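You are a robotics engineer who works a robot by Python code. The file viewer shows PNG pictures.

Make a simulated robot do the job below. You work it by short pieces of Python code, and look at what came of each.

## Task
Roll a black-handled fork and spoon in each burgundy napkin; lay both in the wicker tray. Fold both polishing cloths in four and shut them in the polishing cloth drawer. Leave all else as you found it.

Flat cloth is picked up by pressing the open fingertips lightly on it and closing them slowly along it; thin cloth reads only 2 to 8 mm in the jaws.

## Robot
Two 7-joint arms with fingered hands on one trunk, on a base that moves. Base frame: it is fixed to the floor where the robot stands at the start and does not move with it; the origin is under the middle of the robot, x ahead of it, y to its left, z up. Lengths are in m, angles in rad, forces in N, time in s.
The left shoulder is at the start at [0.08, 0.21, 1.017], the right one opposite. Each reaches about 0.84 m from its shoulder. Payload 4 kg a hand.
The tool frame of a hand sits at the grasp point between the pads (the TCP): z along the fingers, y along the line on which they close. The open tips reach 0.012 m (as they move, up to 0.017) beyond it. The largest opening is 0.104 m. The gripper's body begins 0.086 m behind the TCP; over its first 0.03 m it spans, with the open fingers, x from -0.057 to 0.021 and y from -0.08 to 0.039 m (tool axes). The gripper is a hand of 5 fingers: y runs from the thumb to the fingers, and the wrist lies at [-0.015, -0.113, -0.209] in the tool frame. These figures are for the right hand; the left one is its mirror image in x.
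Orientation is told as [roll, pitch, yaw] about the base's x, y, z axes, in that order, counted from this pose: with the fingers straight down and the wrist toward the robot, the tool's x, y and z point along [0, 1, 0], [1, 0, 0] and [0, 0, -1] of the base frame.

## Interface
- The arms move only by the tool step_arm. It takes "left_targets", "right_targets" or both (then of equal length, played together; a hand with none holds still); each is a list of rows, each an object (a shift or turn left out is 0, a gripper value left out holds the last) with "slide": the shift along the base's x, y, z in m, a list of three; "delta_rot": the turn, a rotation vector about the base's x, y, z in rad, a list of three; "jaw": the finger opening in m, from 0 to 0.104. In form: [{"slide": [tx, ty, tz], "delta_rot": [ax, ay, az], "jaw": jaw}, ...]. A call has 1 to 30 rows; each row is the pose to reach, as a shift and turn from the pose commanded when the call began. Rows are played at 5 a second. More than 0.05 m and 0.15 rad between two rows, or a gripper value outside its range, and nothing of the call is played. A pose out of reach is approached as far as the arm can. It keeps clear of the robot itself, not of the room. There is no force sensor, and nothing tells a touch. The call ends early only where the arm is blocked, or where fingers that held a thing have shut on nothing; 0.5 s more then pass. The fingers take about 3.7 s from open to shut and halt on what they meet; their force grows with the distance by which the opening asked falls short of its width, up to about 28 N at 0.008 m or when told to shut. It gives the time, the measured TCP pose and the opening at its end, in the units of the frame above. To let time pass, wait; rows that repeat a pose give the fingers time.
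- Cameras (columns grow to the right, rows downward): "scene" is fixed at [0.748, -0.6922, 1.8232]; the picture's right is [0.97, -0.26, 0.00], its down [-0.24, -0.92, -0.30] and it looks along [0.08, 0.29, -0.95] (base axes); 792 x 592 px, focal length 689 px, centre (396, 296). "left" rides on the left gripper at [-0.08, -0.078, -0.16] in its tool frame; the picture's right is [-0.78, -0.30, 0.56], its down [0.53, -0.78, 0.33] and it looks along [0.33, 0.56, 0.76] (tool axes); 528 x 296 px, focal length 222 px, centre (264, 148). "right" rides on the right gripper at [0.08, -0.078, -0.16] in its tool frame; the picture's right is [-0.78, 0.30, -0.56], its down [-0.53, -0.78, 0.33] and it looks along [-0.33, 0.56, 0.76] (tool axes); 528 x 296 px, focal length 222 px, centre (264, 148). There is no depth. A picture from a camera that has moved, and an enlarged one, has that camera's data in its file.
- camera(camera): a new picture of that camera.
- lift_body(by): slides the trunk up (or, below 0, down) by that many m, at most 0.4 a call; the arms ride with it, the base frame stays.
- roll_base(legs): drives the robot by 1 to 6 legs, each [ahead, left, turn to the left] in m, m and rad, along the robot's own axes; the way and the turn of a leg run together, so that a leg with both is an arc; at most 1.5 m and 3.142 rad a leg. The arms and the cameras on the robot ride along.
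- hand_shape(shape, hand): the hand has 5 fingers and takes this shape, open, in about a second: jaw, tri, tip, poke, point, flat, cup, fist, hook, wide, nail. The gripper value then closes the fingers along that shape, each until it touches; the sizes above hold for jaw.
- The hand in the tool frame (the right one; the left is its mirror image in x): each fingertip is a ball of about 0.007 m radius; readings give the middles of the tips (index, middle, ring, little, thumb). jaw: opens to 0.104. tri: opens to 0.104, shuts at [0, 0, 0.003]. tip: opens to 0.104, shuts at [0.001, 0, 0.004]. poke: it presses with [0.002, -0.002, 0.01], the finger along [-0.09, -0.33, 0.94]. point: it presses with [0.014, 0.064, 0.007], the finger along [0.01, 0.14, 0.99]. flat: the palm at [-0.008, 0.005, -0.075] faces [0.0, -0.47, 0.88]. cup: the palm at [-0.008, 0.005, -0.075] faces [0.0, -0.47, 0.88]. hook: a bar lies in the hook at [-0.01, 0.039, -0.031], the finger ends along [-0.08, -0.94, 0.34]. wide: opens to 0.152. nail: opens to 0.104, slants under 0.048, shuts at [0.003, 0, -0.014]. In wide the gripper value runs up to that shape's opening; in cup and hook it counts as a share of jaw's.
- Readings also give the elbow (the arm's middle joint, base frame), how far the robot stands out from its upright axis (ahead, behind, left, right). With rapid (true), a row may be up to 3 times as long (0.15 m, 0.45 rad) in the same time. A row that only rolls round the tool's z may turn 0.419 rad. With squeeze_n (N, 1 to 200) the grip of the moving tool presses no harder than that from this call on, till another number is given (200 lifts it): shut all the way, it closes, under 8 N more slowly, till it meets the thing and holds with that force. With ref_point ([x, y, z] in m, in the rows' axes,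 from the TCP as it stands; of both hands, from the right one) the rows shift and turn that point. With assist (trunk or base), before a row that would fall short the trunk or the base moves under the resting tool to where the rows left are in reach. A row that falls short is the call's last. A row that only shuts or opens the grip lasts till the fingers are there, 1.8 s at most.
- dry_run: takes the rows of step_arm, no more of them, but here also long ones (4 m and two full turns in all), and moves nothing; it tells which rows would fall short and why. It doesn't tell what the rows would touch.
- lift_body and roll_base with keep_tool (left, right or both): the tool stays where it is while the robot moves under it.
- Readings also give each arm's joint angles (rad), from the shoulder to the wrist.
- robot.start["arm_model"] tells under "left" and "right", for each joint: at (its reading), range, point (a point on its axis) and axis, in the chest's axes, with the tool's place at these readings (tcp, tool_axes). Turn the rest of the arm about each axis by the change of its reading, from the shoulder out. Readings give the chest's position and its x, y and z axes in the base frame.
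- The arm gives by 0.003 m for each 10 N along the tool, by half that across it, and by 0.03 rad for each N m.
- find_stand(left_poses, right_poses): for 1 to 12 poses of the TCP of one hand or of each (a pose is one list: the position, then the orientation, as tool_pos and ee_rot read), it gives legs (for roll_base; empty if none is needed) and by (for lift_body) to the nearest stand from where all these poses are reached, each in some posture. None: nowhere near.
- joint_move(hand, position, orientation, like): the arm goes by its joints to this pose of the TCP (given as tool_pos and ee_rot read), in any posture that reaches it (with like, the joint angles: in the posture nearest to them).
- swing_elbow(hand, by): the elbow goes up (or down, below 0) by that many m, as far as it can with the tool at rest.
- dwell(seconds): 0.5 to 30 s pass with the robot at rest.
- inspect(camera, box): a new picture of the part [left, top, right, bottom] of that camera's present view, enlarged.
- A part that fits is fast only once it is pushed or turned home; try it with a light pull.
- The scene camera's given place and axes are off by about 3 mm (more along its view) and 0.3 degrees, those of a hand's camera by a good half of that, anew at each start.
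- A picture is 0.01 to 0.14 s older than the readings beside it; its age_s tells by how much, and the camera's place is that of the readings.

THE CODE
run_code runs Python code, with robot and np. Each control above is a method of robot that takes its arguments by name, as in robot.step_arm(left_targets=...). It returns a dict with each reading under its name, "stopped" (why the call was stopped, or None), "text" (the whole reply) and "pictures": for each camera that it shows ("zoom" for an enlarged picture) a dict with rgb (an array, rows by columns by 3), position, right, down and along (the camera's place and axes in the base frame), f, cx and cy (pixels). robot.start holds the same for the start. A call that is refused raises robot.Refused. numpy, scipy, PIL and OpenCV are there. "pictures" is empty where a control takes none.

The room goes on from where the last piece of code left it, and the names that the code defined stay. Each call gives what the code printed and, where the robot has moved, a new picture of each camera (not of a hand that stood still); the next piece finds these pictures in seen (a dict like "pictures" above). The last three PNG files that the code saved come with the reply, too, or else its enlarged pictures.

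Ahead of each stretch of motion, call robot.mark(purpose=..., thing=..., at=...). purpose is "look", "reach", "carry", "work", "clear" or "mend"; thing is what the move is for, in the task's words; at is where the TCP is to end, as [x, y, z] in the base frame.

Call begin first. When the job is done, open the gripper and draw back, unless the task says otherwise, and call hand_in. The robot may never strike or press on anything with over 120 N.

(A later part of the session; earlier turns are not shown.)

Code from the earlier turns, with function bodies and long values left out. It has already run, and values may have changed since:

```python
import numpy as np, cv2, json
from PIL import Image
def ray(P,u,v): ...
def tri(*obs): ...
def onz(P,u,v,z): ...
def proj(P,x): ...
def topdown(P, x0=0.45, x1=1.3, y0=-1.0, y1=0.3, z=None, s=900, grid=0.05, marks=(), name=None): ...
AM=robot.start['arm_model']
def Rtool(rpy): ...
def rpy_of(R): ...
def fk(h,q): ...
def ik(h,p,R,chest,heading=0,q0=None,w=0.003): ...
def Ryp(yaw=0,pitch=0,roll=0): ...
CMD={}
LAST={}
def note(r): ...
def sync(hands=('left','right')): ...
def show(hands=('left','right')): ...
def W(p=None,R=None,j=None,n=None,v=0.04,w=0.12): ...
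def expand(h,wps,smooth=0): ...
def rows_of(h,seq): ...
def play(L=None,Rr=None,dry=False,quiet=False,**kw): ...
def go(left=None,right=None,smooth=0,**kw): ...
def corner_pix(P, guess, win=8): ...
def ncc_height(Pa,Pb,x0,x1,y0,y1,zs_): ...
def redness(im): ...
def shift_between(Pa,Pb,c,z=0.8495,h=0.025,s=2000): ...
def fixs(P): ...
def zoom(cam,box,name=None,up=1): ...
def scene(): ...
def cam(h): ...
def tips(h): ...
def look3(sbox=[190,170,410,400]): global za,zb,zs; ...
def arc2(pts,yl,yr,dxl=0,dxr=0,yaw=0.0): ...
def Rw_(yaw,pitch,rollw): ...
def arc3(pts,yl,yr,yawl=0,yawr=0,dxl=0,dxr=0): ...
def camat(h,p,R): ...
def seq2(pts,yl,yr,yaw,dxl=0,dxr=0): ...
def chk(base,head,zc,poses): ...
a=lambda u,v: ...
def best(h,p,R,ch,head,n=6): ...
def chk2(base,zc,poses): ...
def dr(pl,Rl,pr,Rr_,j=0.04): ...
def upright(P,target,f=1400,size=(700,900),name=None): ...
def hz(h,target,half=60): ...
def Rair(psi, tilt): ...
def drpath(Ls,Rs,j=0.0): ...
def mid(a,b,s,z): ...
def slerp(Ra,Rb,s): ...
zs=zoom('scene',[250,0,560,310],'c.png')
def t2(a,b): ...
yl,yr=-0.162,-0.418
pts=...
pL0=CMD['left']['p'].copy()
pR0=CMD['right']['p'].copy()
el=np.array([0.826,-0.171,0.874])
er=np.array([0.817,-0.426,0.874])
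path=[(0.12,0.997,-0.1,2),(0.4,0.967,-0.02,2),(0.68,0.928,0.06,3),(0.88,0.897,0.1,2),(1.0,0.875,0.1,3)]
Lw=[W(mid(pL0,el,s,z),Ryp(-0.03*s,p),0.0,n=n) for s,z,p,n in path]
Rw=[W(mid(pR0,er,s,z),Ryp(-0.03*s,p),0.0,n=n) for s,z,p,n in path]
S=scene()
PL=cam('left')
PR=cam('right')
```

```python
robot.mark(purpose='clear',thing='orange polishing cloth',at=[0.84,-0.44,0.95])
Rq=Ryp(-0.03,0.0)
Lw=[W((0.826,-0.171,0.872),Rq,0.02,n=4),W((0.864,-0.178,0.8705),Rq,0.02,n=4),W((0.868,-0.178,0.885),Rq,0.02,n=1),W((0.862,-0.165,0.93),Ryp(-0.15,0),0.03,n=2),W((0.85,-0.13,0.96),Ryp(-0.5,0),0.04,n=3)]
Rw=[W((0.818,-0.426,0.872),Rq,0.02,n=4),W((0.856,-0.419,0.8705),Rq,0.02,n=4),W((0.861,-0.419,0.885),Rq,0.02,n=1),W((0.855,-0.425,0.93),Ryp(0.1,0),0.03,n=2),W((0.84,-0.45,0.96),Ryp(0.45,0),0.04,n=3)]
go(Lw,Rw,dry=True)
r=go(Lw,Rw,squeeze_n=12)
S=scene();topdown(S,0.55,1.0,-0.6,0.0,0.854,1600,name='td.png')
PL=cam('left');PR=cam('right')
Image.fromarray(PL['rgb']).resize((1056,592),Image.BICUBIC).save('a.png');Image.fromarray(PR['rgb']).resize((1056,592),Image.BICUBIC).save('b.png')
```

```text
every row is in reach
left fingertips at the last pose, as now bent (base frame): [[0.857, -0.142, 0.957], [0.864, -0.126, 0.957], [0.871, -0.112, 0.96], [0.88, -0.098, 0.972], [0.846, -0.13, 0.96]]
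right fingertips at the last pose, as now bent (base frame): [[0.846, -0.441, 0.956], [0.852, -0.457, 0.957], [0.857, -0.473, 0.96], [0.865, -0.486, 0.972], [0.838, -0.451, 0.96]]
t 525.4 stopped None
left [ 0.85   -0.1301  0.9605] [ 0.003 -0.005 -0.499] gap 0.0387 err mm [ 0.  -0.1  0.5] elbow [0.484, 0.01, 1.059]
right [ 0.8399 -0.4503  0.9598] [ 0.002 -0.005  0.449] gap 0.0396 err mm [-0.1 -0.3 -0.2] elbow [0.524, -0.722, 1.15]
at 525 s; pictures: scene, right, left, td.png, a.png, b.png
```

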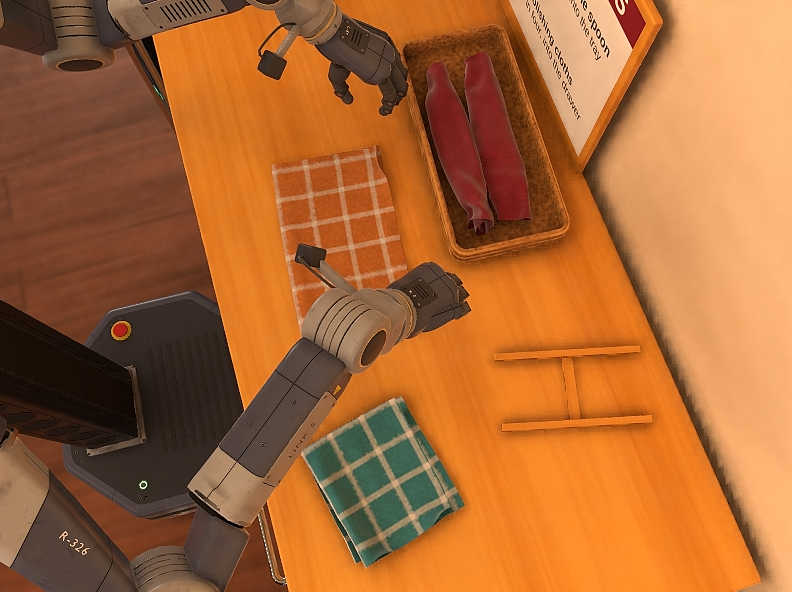

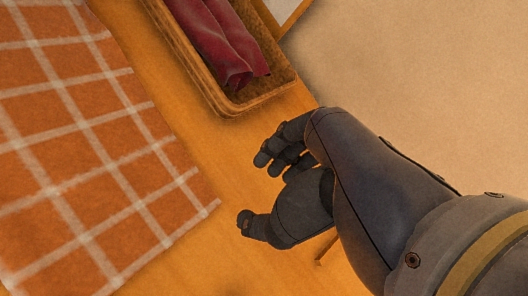

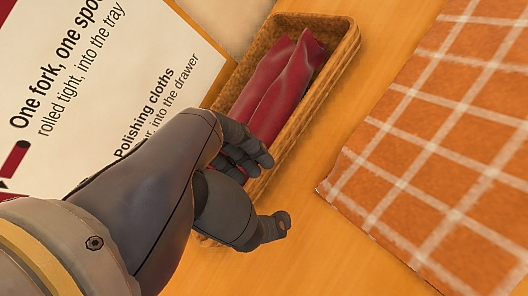

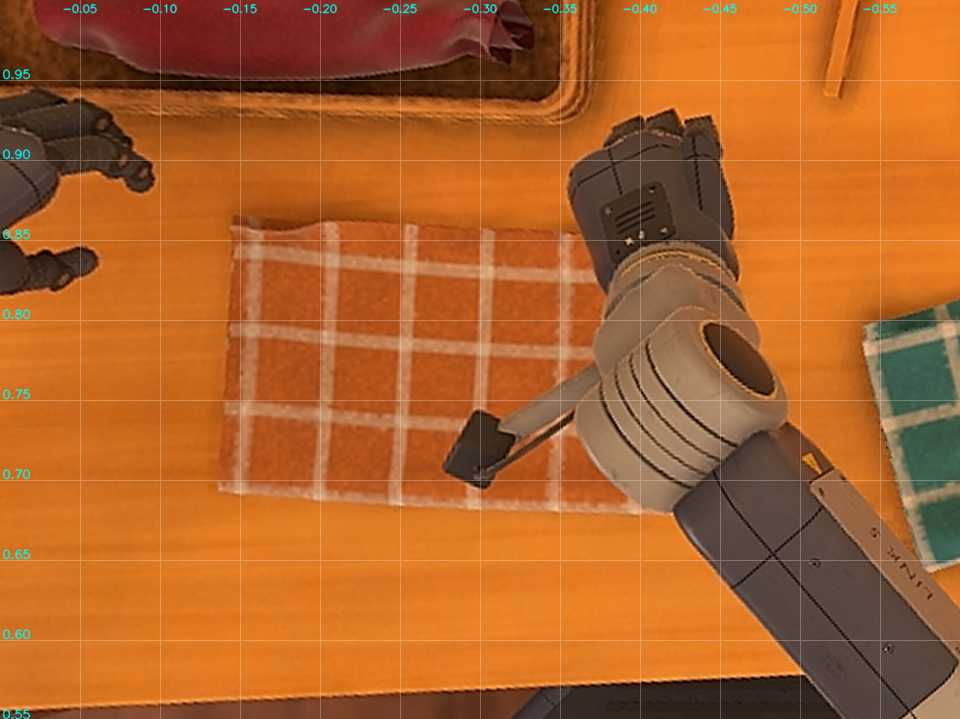

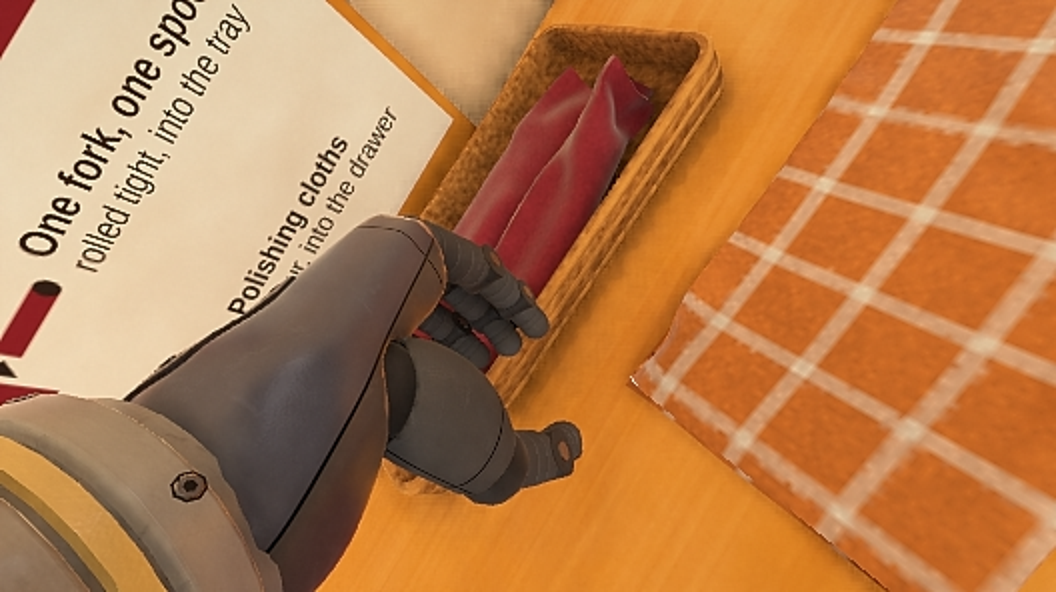

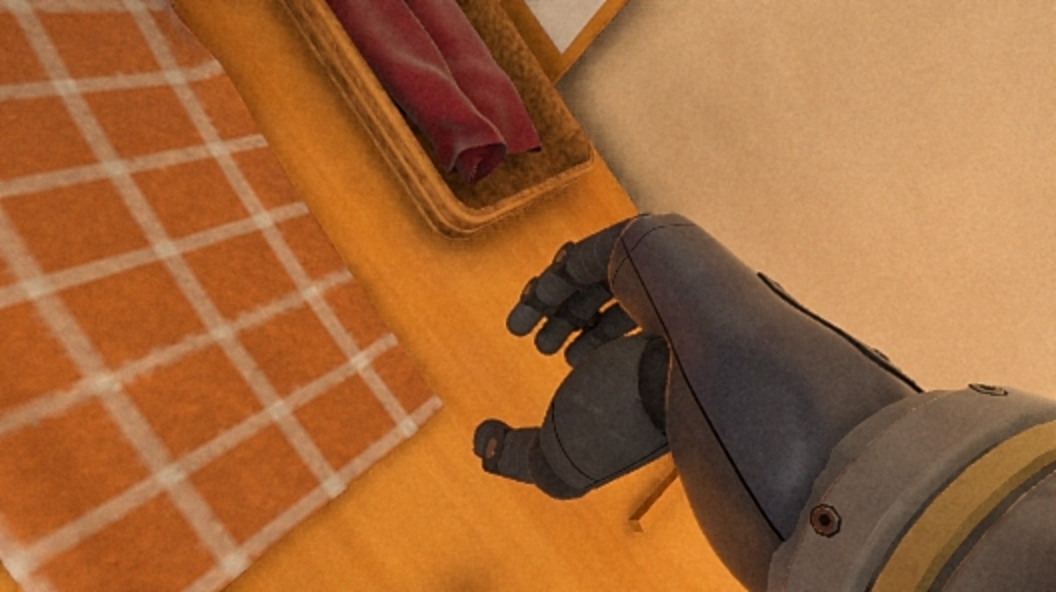

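```python
zs=zoom('scene',[260,125,400,230],'c.png')
za=zoom('left',[290,130,400,240],'a.png')
print('R far',onz(PR,443/2,402/2,0.853),'R edge',onz(PR,240/2,575/2,0.854))
print('L far',onz(PL,630/2,380/2,0.853),'L edge',onz(PL,878/2,588/2,0.854), onz(PL,735/2,468/2,0.853))
print('scene L near',onz(S,272.5,163,0.856),'L far',onz(S,379.5,145,0.853))
```

```text
R far [ 0.85509179 -0.452622    0.853     ] R edge [ 0.72858228 -0.45211324  0.854     ]
L far [ 0.86241356 -0.14551908  0.853     ] L edge [ 0.71960681 -0.13395874  0.854     ] [ 0.78767099 -0.13944124  0.853     ]
scene L near [ 0.69565759 -0.13420834  0.856     ] L far [ 0.86591681 -0.1445079   0.853     ]
at 525 s; pictures: c.png, a.png
```

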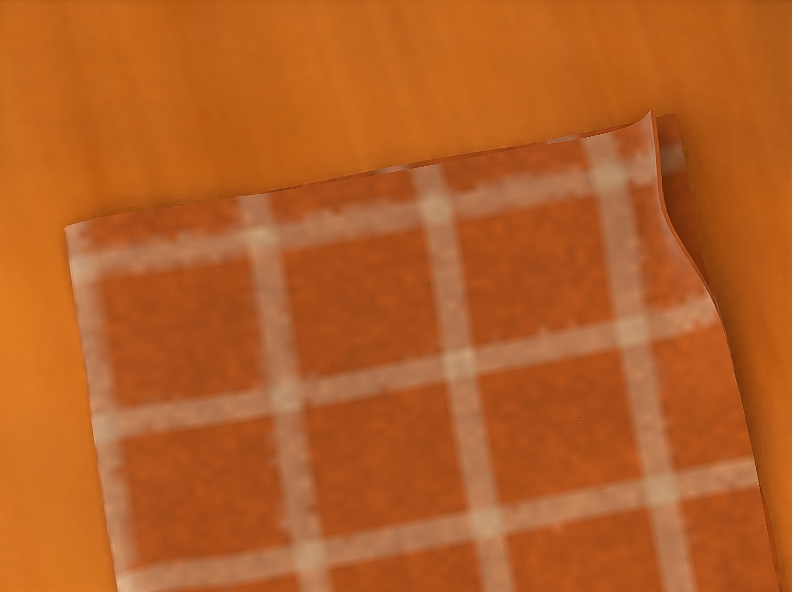

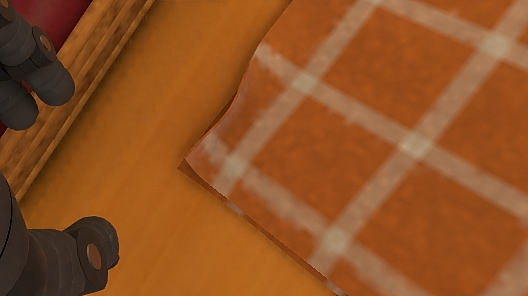

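```python
YL=-np.pi/2-0.06;YR=np.pi/2-0.06
RLp=Ryp(YL,-0.05);RRp=Ryp(YR,-0.01)
pl=np.array([0.836,-0.1585,0.860]);pr=np.array([0.718,-0.1525,0.860])
d=np.array([np.sin(-0.05),-np.cos(0.05),0])
print(drpath([((0.84,-0.14,0.95),Ryp(-1.2,0)),(pl+[0,0,0.03],RLp),(pl,RLp),(pl+[-0.006,-0.14,0.105],RLp),((0.824,-0.41,0.873),RLp),((0.822,-0.47,0.873),RLp)],
             [((0.75,-0.27,0.95),Ryp(1.1,0)),(pr+[0,0,0.03],RRp),(pr,RRp),(pr+[-0.008,-0.14,0.105],RRp),((0.703,-0.41,0.873),RRp),((0.70,-0.47,0.873),RRp)],0.04))
print(LAST['right_joint angles'],LAST['left_joint angles'])
```

```text
every row is in reach
left fingertips at the last pose, as now bent (base frame): [[0.814, -0.497, 0.87], [0.831, -0.499, 0.87], [0.848, -0.5, 0.874], [0.863, -0.503, 0.886], [0.823, -0.444, 0.868]]
right fingertips at the last pose, as now bent (base frame): [[0.696, -0.443, 0.869], [0.713, -0.444, 0.869], [0.73, -0.445, 0.873], [0.745, -0.443, 0.885], [0.698, -0.498, 0.87]]
[0.869, 0.974, -1.555, 1.597, 0.782, -0.969, 0.319] [0.714, 0.564, -0.876, 1.541, 0.613, -1.26, -0.267]
at 525 s; pictures: scene
```

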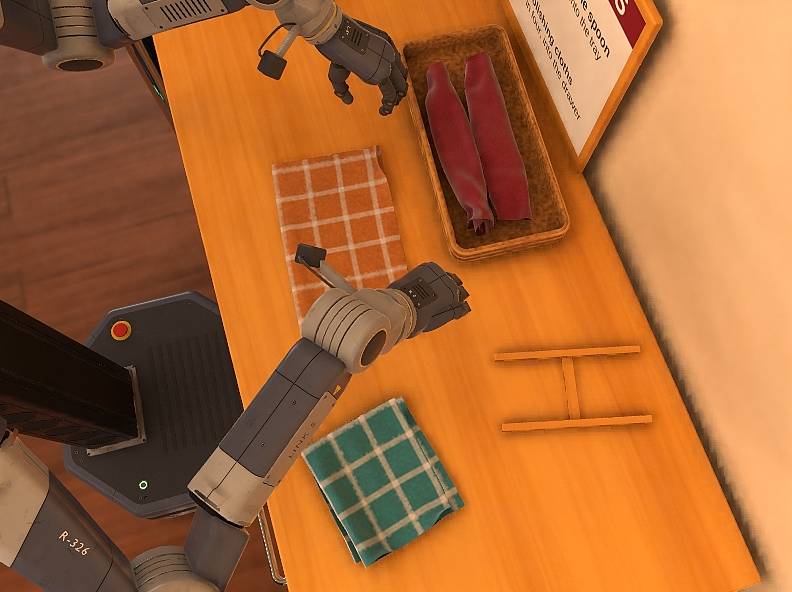

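```python
pl=np.array([0.836,-0.1605,0.860]);pr=np.array([0.718,-0.152,0.860])
robot.mark(purpose='reach',thing='orange polishing cloth: left end of the strip',at=list(map(float,pl)))
Rw=[W((0.735,-0.25,0.94),Ryp(1.25,0),0.04,n=7),W(pr+[0,-0.01,0.035],RRp,n=4),W(pr+[0,0,0.008],RRp,n=2),W(pr,RRp,n=2)]
Lw=[W((0.84,-0.145,0.94),Ryp(-1.3,-0.02),0.04,n=7),W(pl+[0,0.003,0.035],RLp,n=4),W(pl+[0,0,0.008],RLp,n=2),W(pl,RLp,n=2)]
go(Lw,Rw,dry=True)
r=go(Lw,Rw)
print(tips('left'));print(tips('right'))
za=zoom('left',[230,20,528,260],'a.png',2);zb=zoom('right',[0,20,298,260],'b.png',2)
```

```text
every row is in reach
left fingertips at the last pose, as now bent (base frame): [[0.828, -0.188, 0.857], [0.845, -0.189, 0.857], [0.862, -0.191, 0.861], [0.877, -0.193, 0.873], [0.837, -0.134, 0.855]]
right fingertips at the last pose, as now bent (base frame): [[0.714, -0.125, 0.856], [0.731, -0.126, 0.856], [0.748, -0.127, 0.86], [0.763, -0.125, 0.872], [0.716, -0.18, 0.857]]
t 528.6 stopped None
left [ 0.8356 -0.1603  0.8635] [ 0.005 -0.051 -1.634] gap 0.0392 err mm [-0.4  0.2  3.5] elbow [0.56, 0.008, 1.103]
right [ 0.7179 -0.1505  0.8641] [ 0.    -0.012  1.51 ] gap 0.0403 err mm [-0.1  1.5  4.1] elbow [0.619, -0.542, 1.139]
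[[ 0.8283 -0.1864  0.8602]
 [ 0.8451 -0.1879  0.8609]
 [ 0.8615 -0.1904  0.8648]
 [ 0.8769 -0.1924  0.8772]
 [ 0.8378 -0.133   0.8588]]
[[ 0.7134 -0.1242  0.8602]
 [ 0.7305 -0.1241  0.8604]
 [ 0.7473 -0.1251  0.8642]
 [ 0.7615 -0.1238  0.8764]
 [ 0.7178 -0.1787  0.8615]]
at 529 s; pictures: scene, right, left, a.png, b.png
```

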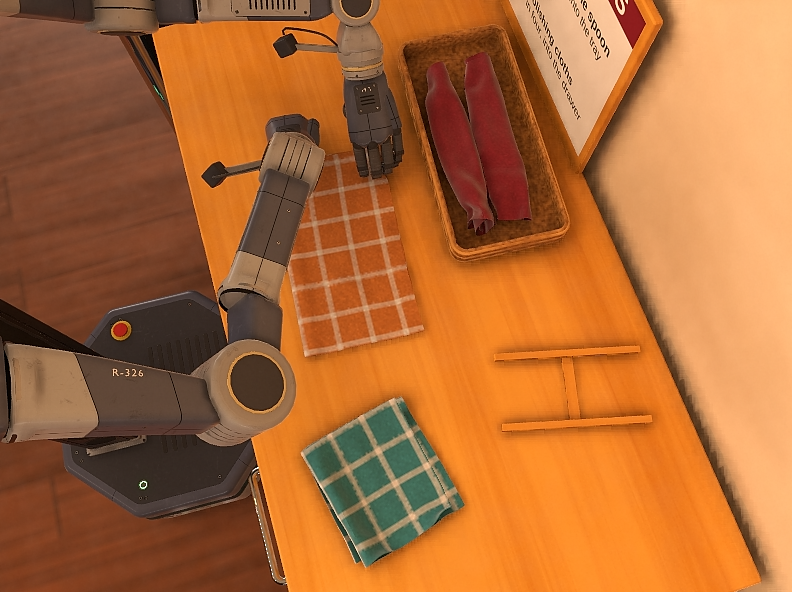

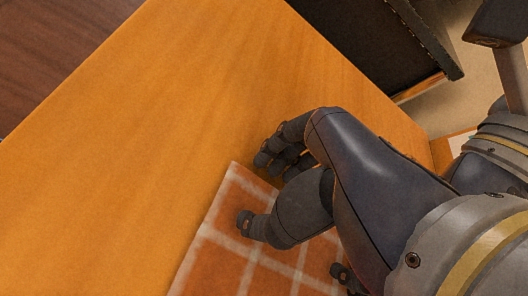

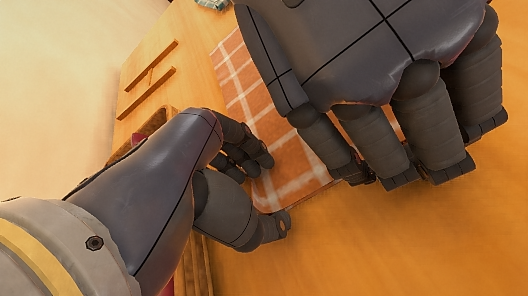

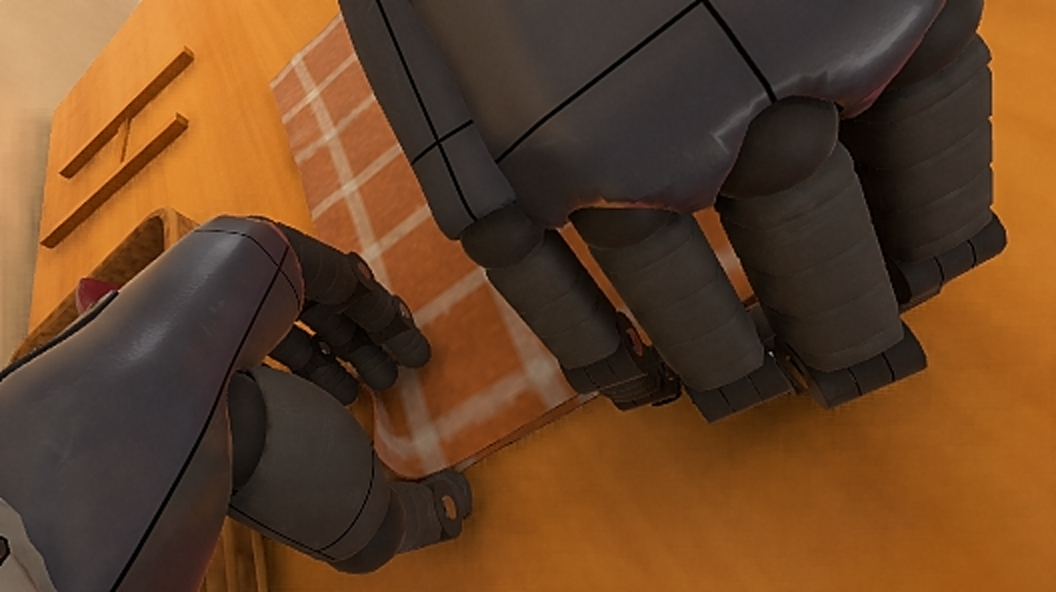

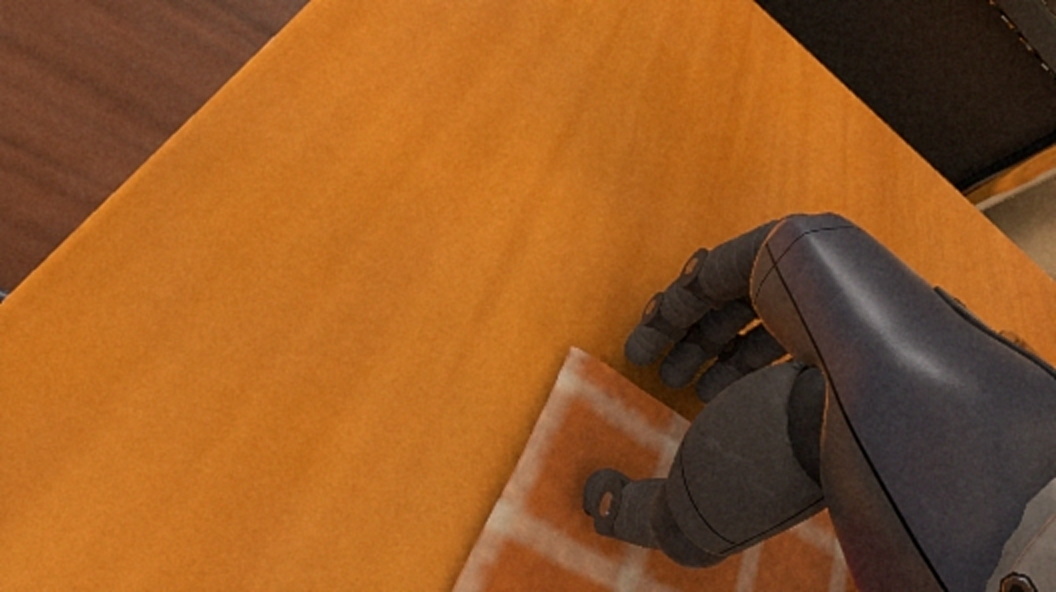

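```python
Lw=[W(pl+0.009*d+[0,0,-0.0005],Ryp(YL,-0.07),0.0,n=10),W(None,None,0.0,n=2)]
Rw=[W(pr+0.010*d+[0,0,-0.0005],Ryp(YR,0.025),0.0,n=10),W(None,None,0.0,n=2)]
r=go(Lw,Rw,squeeze_n=12)
za=zoom('left',[230,20,528,260],'a.png',2);zb=zoom('right',[0,20,298,260],'b.png',2)
zs=zoom('scene',[290,280,440,380],'c.png')
```

```text
t 531.5 stopped None
left [ 0.8353 -0.169   0.8616] [ 0.005 -0.07  -1.634] gap 0.0148 err mm [-0.3  0.5  2.1] elbow [0.56, 0.005, 1.101]
right [ 0.7175 -0.1596  0.8625] [0.005 0.019 1.508] gap 0.0067 err mm [-0.   2.4  3. ] elbow [0.62, -0.545, 1.14]
at 531 s; pictures: scene, right, left, a.png, b.png, c.png
```

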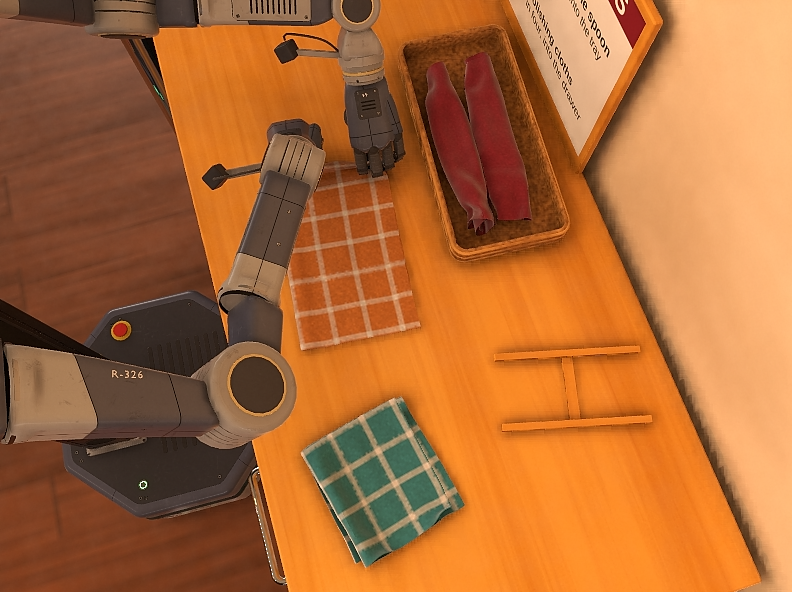

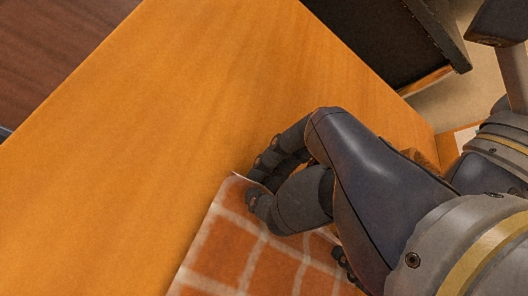

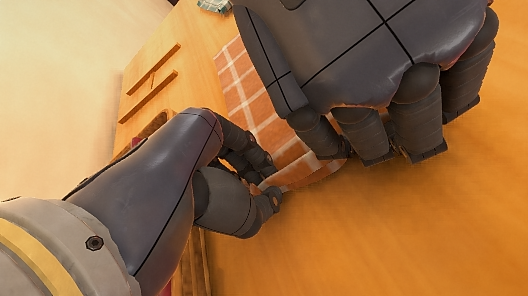

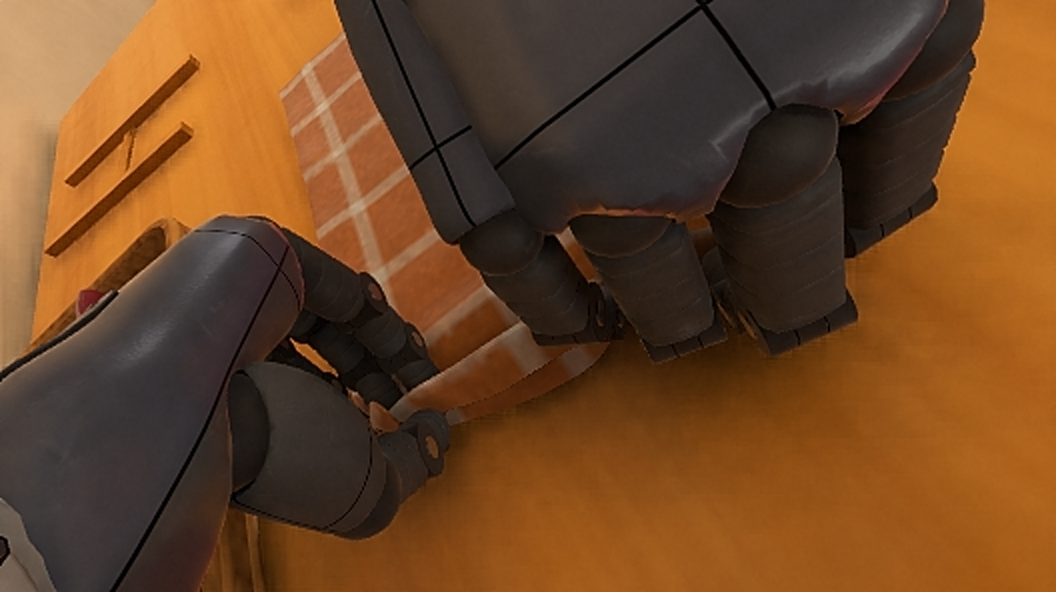

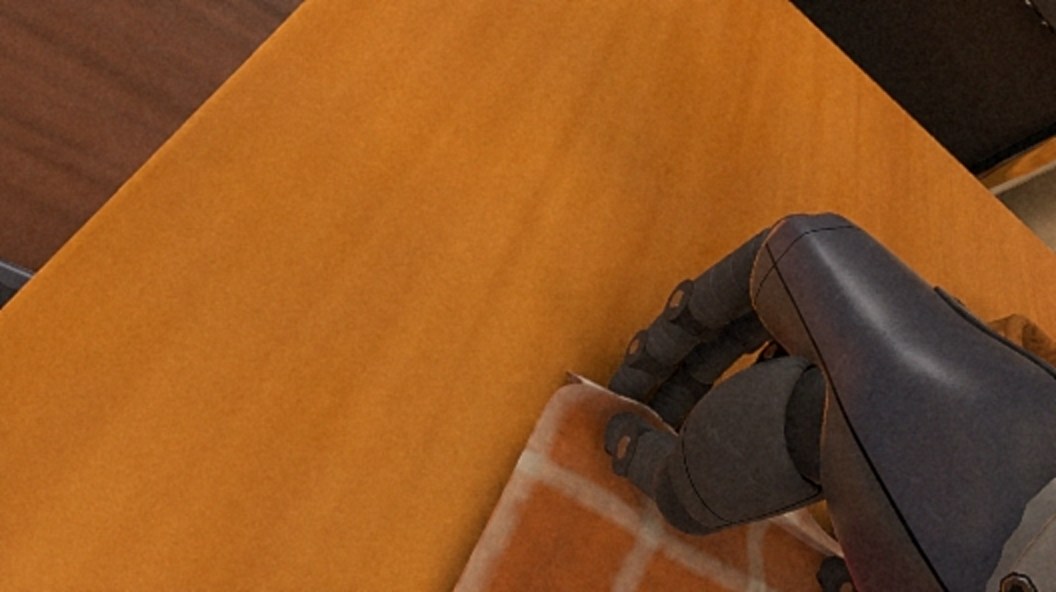

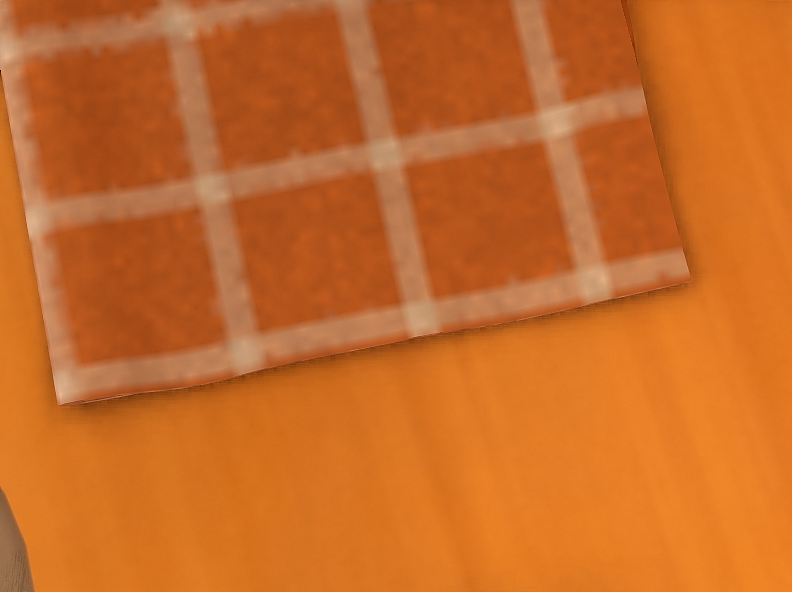

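```python
print(onz(zs,60,404,0.855),onz(zs,690,281,0.853))
robot.mark(purpose='work',thing='orange polishing cloth: second fold',at=[0.829,-0.285,0.957])
pl1=CMD['left']['p'].copy();pr1=CMD['right']['p'].copy()
RL1=Ryp(YL,-0.05);RR1=Ryp(YR,0.015)
path=[(0.004,0.012,1),(0.022,0.032,1),(0.05,0.058,2),(0.088,0.089,2),(0.118,0.097,2)]
Lw=[W(pl1+s*d+[0,0,h],RL1,0.0,n=n) for s,h,n in path];Rw=[W(pr1+s*d+[0,0,h],RR1,0.0,n=n) for s,h,n in path]
r=go(Lw,Rw,squeeze_n=12)
za=zoom('left',[230,20,528,296],'a.png',2);zb=zoom('right',[0,20,298,296],'b.png',2)
```

```text
[ 0.67466019 -0.43897294  0.855     ] [ 0.84980151 -0.44883718  0.853     ]
t 533.6 stopped None
left [ 0.8295 -0.2885  0.9564] [-0.002 -0.049 -1.634] gap 0.0067 err mm [-0.2 -1.2 -0.1] elbow [0.589, -0.021, 1.117]
right [ 0.7116 -0.2802  0.957 ] [0.004 0.017 1.508] gap 0.0 err mm [-0.  -0.4  0.5] elbow [0.596, -0.665, 1.171]
at 534 s; pictures: scene, right, left, a.png, b.png
```

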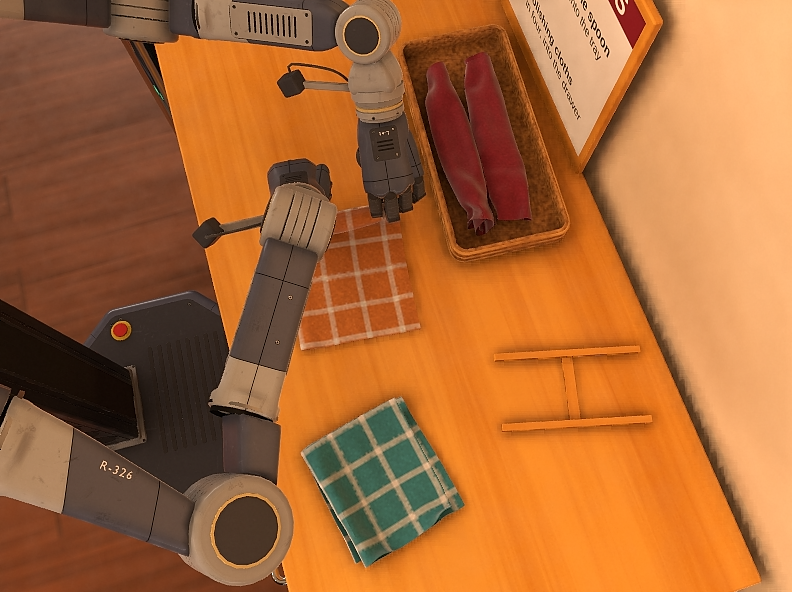

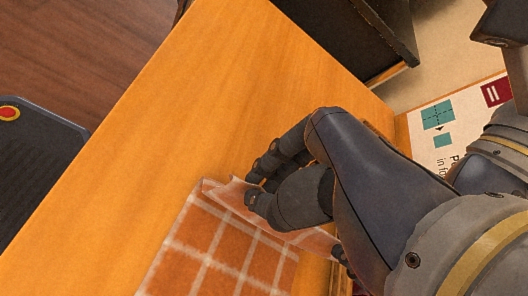

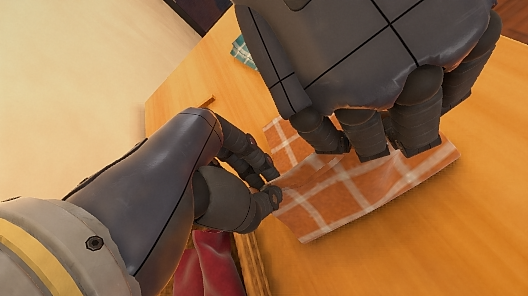

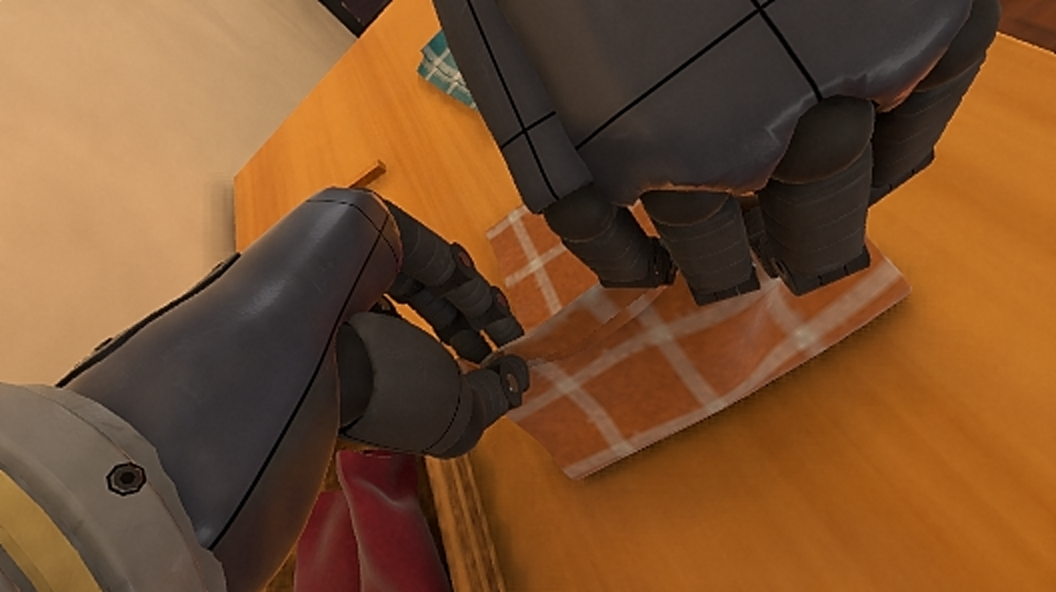

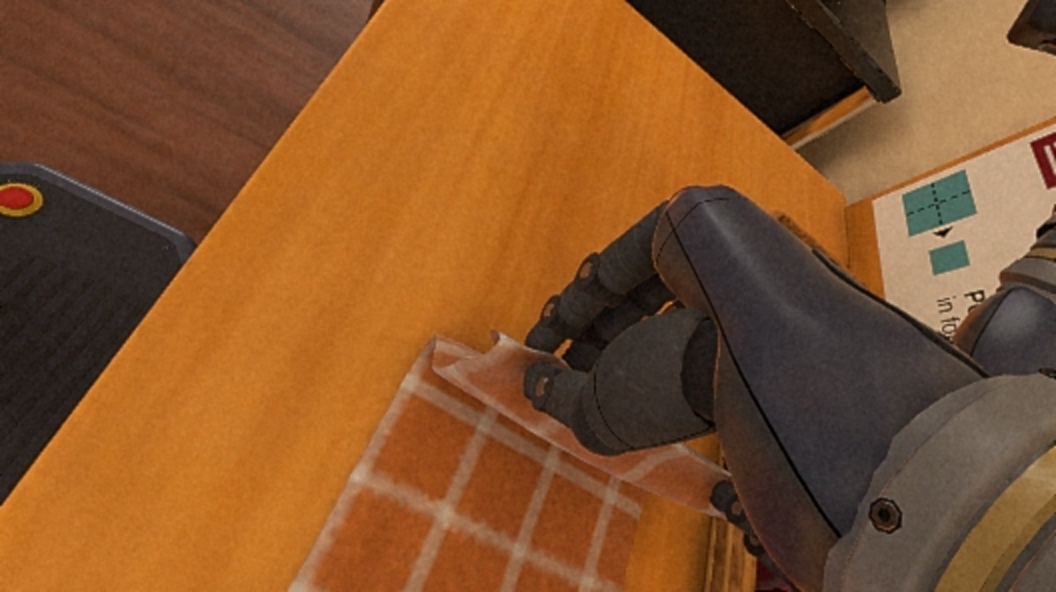

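```python
robot.mark(purpose='work',thing='orange polishing cloth: second fold',at=[0.819,-0.415,0.877])
pl2=CMD['left']['p'].copy();pr2=CMD['right']['p'].copy()
el=np.array([0.819,-0.414,0.877]);er=np.array([0.701,-0.412,0.877])
path=[(0.25,0.955,2),(0.55,0.932,2),(0.82,0.903,2),(1.0,0.877,3)]
Lw=[W(mid(pl2,el,s,z),RL1,0.0,n=n) for s,z,n in path];Rw=[W(mid(pr2,er,s,z),RR1,0.0,n=n) for s,z,n in path]
r=go(Lw,Rw,squeeze_n=12)
za=zoom('left',[230,20,528,296],'a.png',2);zb=zoom('right',[0,20,298,296],'b.png',2);zs=zoom('scene',[260,200,460,380])
topdown(zs,0.62,0.92,-0.52,-0.2,0.857,2400,name='c.png')
```

```text
t 536.1 stopped None
left [ 0.8186 -0.4155  0.8769] [-0.002 -0.051 -1.634] gap 0.0067 err mm [-0.4 -1.5 -0.1] elbow [0.604, -0.107, 1.118]
right [ 0.7009 -0.4133  0.8771] [0.005 0.017 1.508] gap 0.0 err mm [-0.1 -1.3  0.1] elbow [0.499, -0.733, 1.145]
at 536 s; pictures: scene, right, left, a.png, b.png, c.png
```

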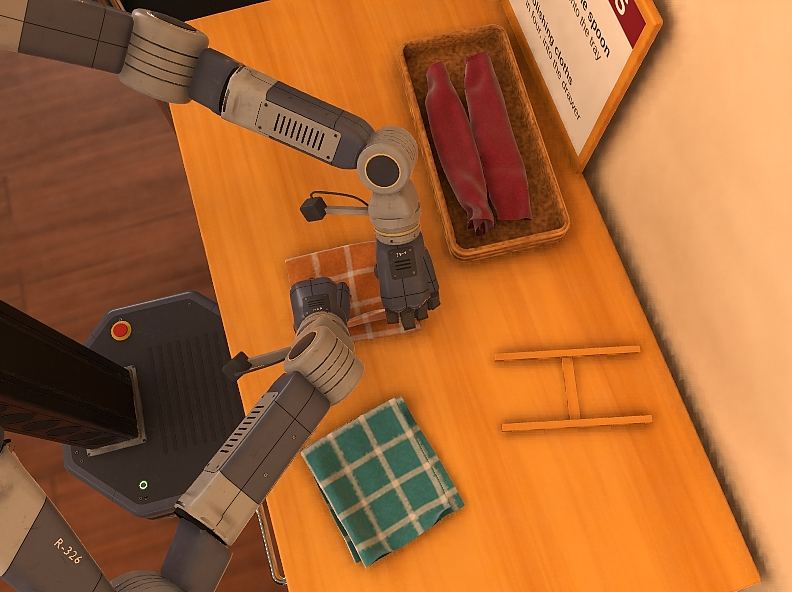

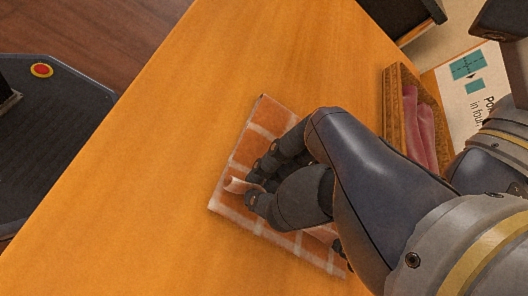

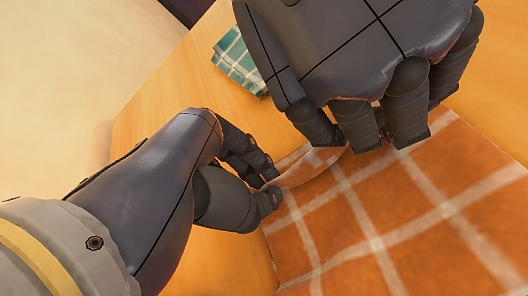

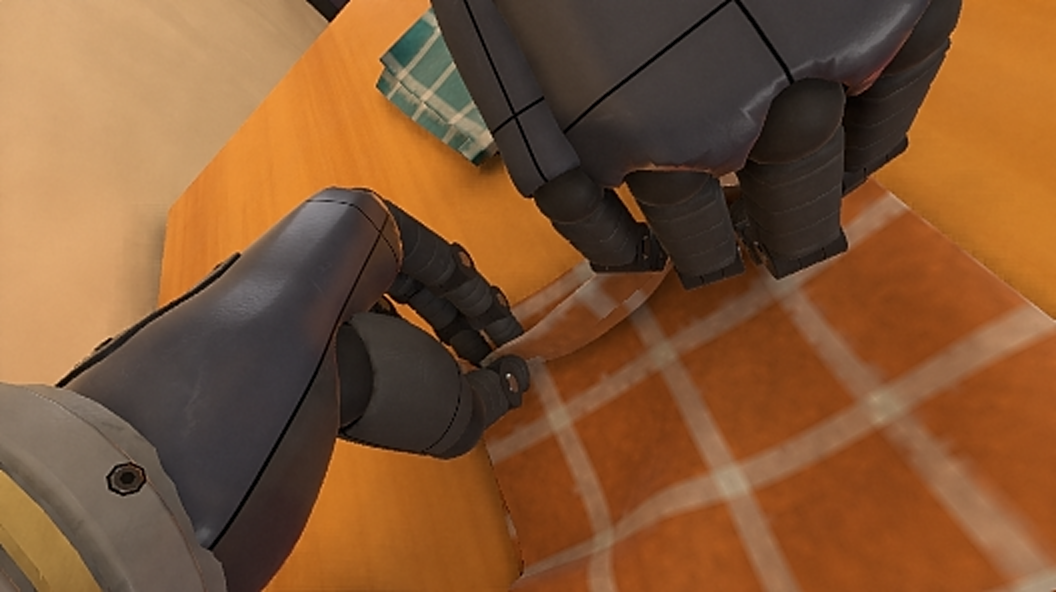

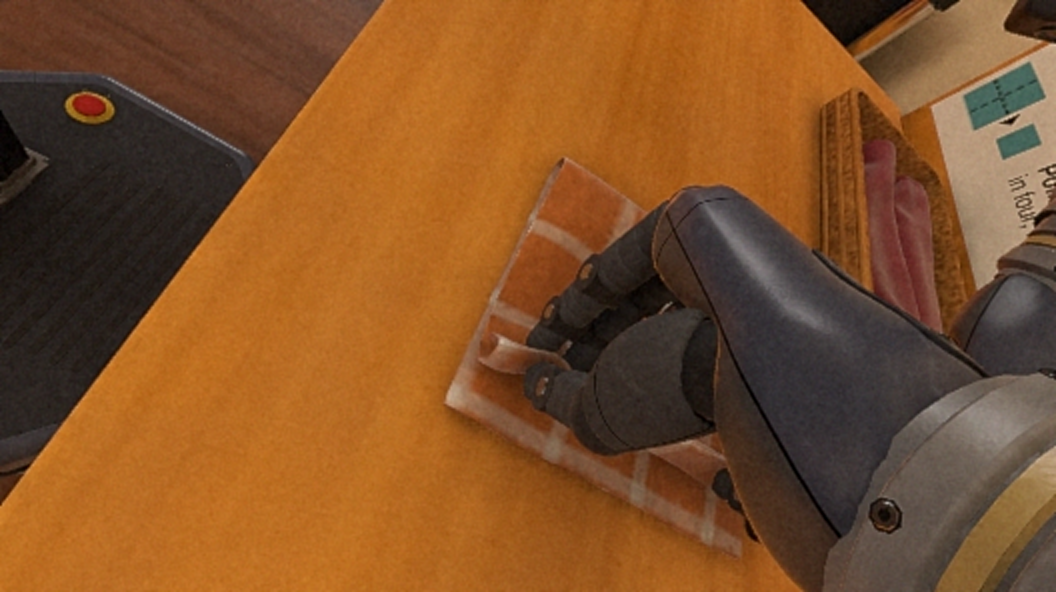

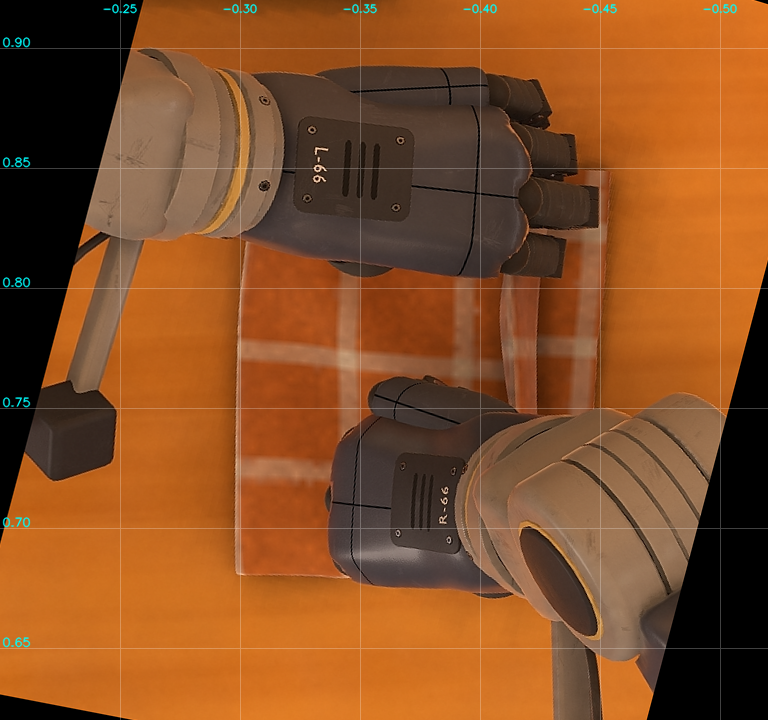

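```python
robot.mark(purpose='clear',thing='orange polishing cloth',at=[0.68,-0.52,0.96])
Lw=[W(el+0.002*d+[0,0,-0.003],RL1,0.022,n=4),W(el+0.048*d+[0,0,-0.004],RL1,0.022,n=5),W(el+0.054*d+[0.003,0,0.02],RL1,0.03,n=2),W((0.81,-0.40,0.97),Ryp(-1.4,-0.03),0.04,n=3),W((0.74,-0.20,1.02),Ryp(-0.9,-0.03),0.04,n=6)]
Rw=[W(er+0.002*d+[0,0,-0.001],RR1,0.022,n=4),W(er+0.048*d+[0,0,-0.002],RR1,0.022,n=5),W(er+0.056*d+[-0.003,0,0.02],RR1,0.03,n=2),W((0.68,-0.51,0.95),Ryp(1.2,0),0.04,n=3),W((0.56,-0.62,0.95),Ryp(0.55,-0.15),0.05,n=6)]
go(Lw,Rw,dry=True)
r=go(Lw,Rw,squeeze_n=12)
S=scene();topdown(S,0.5,1.0,-0.8,-0.15,0.856,1500,name='td.png')
PR=cam('right');Image.fromarray(PR['rgb']).resize((1056,592),Image.BICUBIC).save('b.png')
```

```text
right hand would fall short: row 20 (row 20: joint 1, 5 at its end (1 is at the shoulder); short by 0.018 m and 0.07 rad; another posture of the arm reaches the last pose; with assist the robot looks for a place from which the rows are in reach)
left fingertips at the last pose, as now bent (base frame): [[0.742, -0.213, 1.016], [0.754, -0.202, 1.016], [0.765, -0.187, 1.02], [0.777, -0.179, 1.033], [0.735, -0.198, 1.019]]
right fingertips at the last pose, as now bent (base frame): [[0.562, -0.612, 0.947], [0.569, -0.628, 0.947], [0.575, -0.644, 0.95], [0.582, -0.656, 0.962], [0.552, -0.624, 0.946]]
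t 542.7 stopped None
left [ 0.7391 -0.2008  1.0205] [ 0.    -0.037 -0.902] gap 0.0383 err mm [-0.9 -0.8  0.5] elbow [0.456, 0.013, 1.05]
right [ 0.5726 -0.6093  0.9503] [ 0.    -0.131  0.621] gap 0.0488 err mm [12.6 10.7  0.3] elbow [0.282, -0.801, 1.36]
at 543 s; pictures: scene, right, left, td.png, b.png
```

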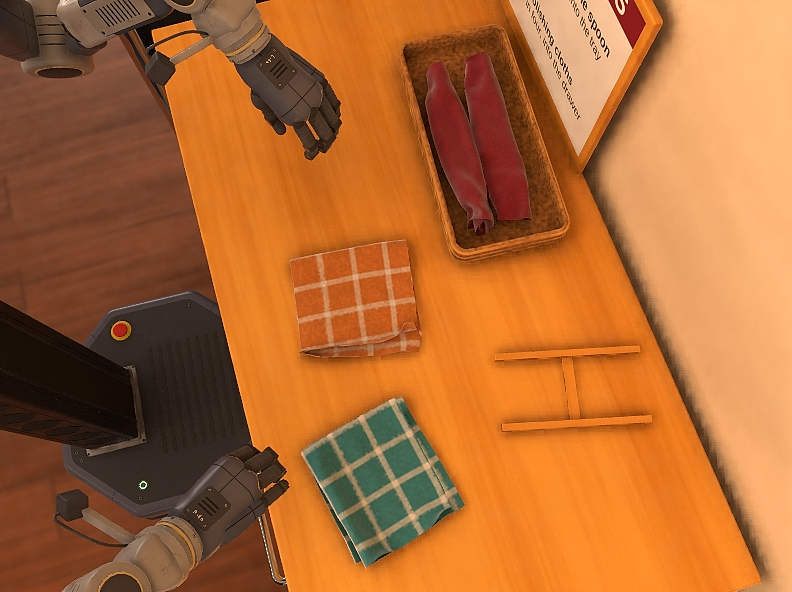

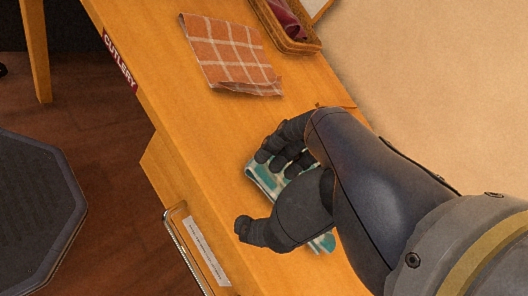

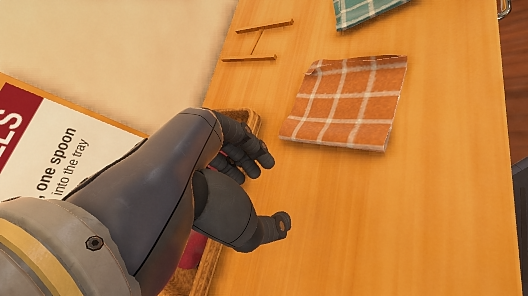

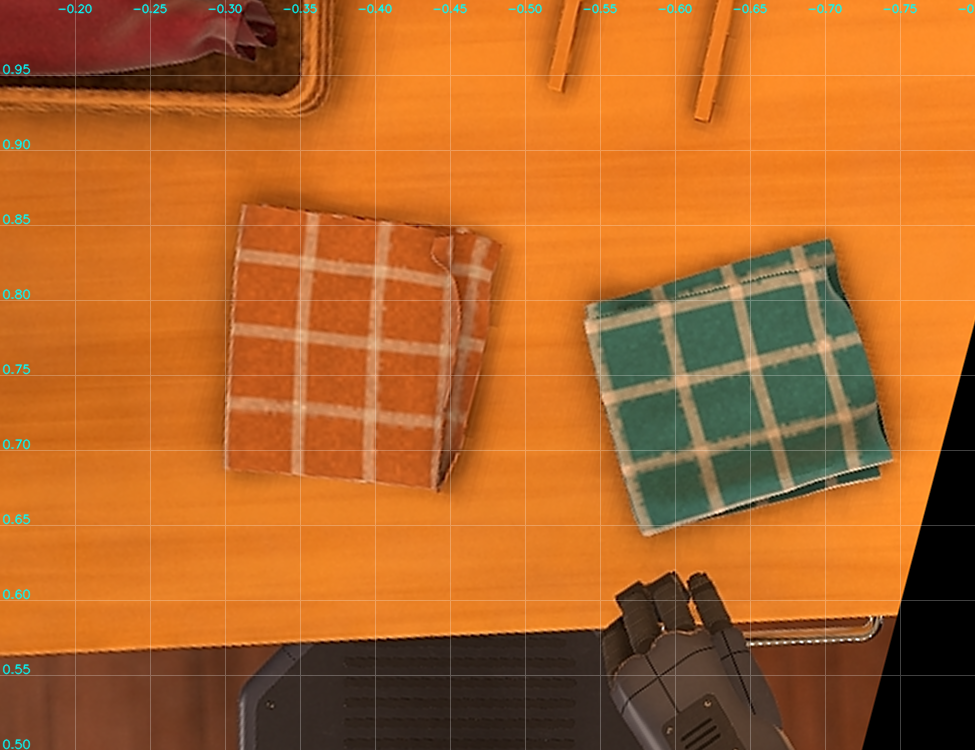

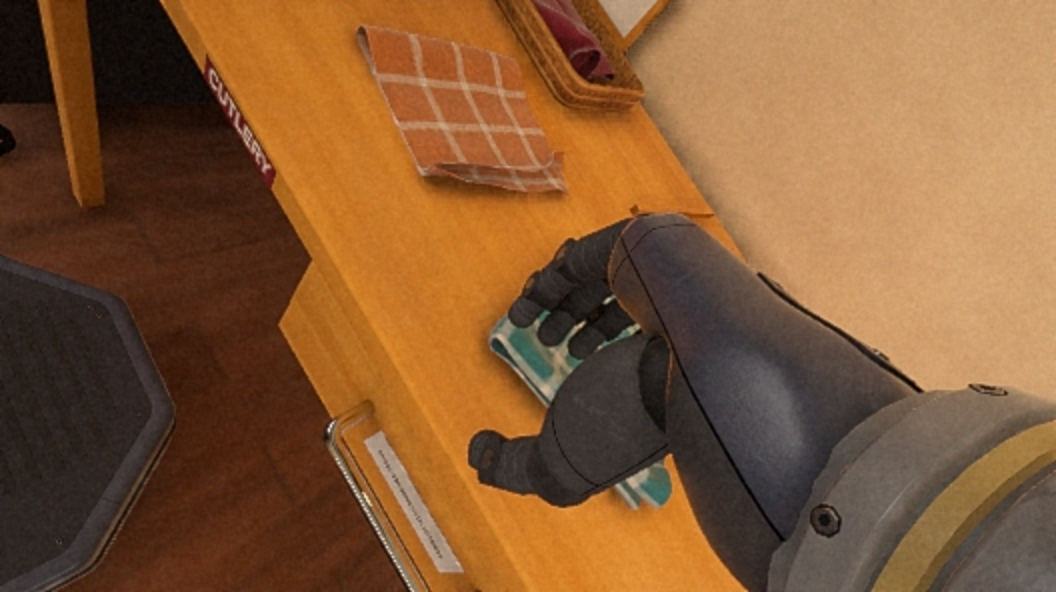

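```python
sync();CMD['left']['j']=0.04;CMD['right']['j']=0.05
zs=zoom('scene',[280,270,440,380],'c.png')
zb=zoom('right',[170,0,310,110],'b.png')
za=zoom('left',[270,40,420,160],'a.png')
print(LAST['right_joint angles'],AM['right']['range'],LAST['robot x, y, heading'],LAST['chest position'])
```

```text
[1.861, 1.656, -2.512, 2.086, 2.847, -0.152, -1.936] [[-1.8675, 1.8675], [-1.15192, 2.16421], [-2.56563, 2.56563], [0.03491, 2.56563], [-2.86234, 2.86234], [-2.00713, 2.00713], [-3.00197, 3.00197]] [0.2976, -0.3088, 0.0] [0.3017, -0.3098, 1.3181]
at 543 s; pictures: c.png, b.png, a.png
```

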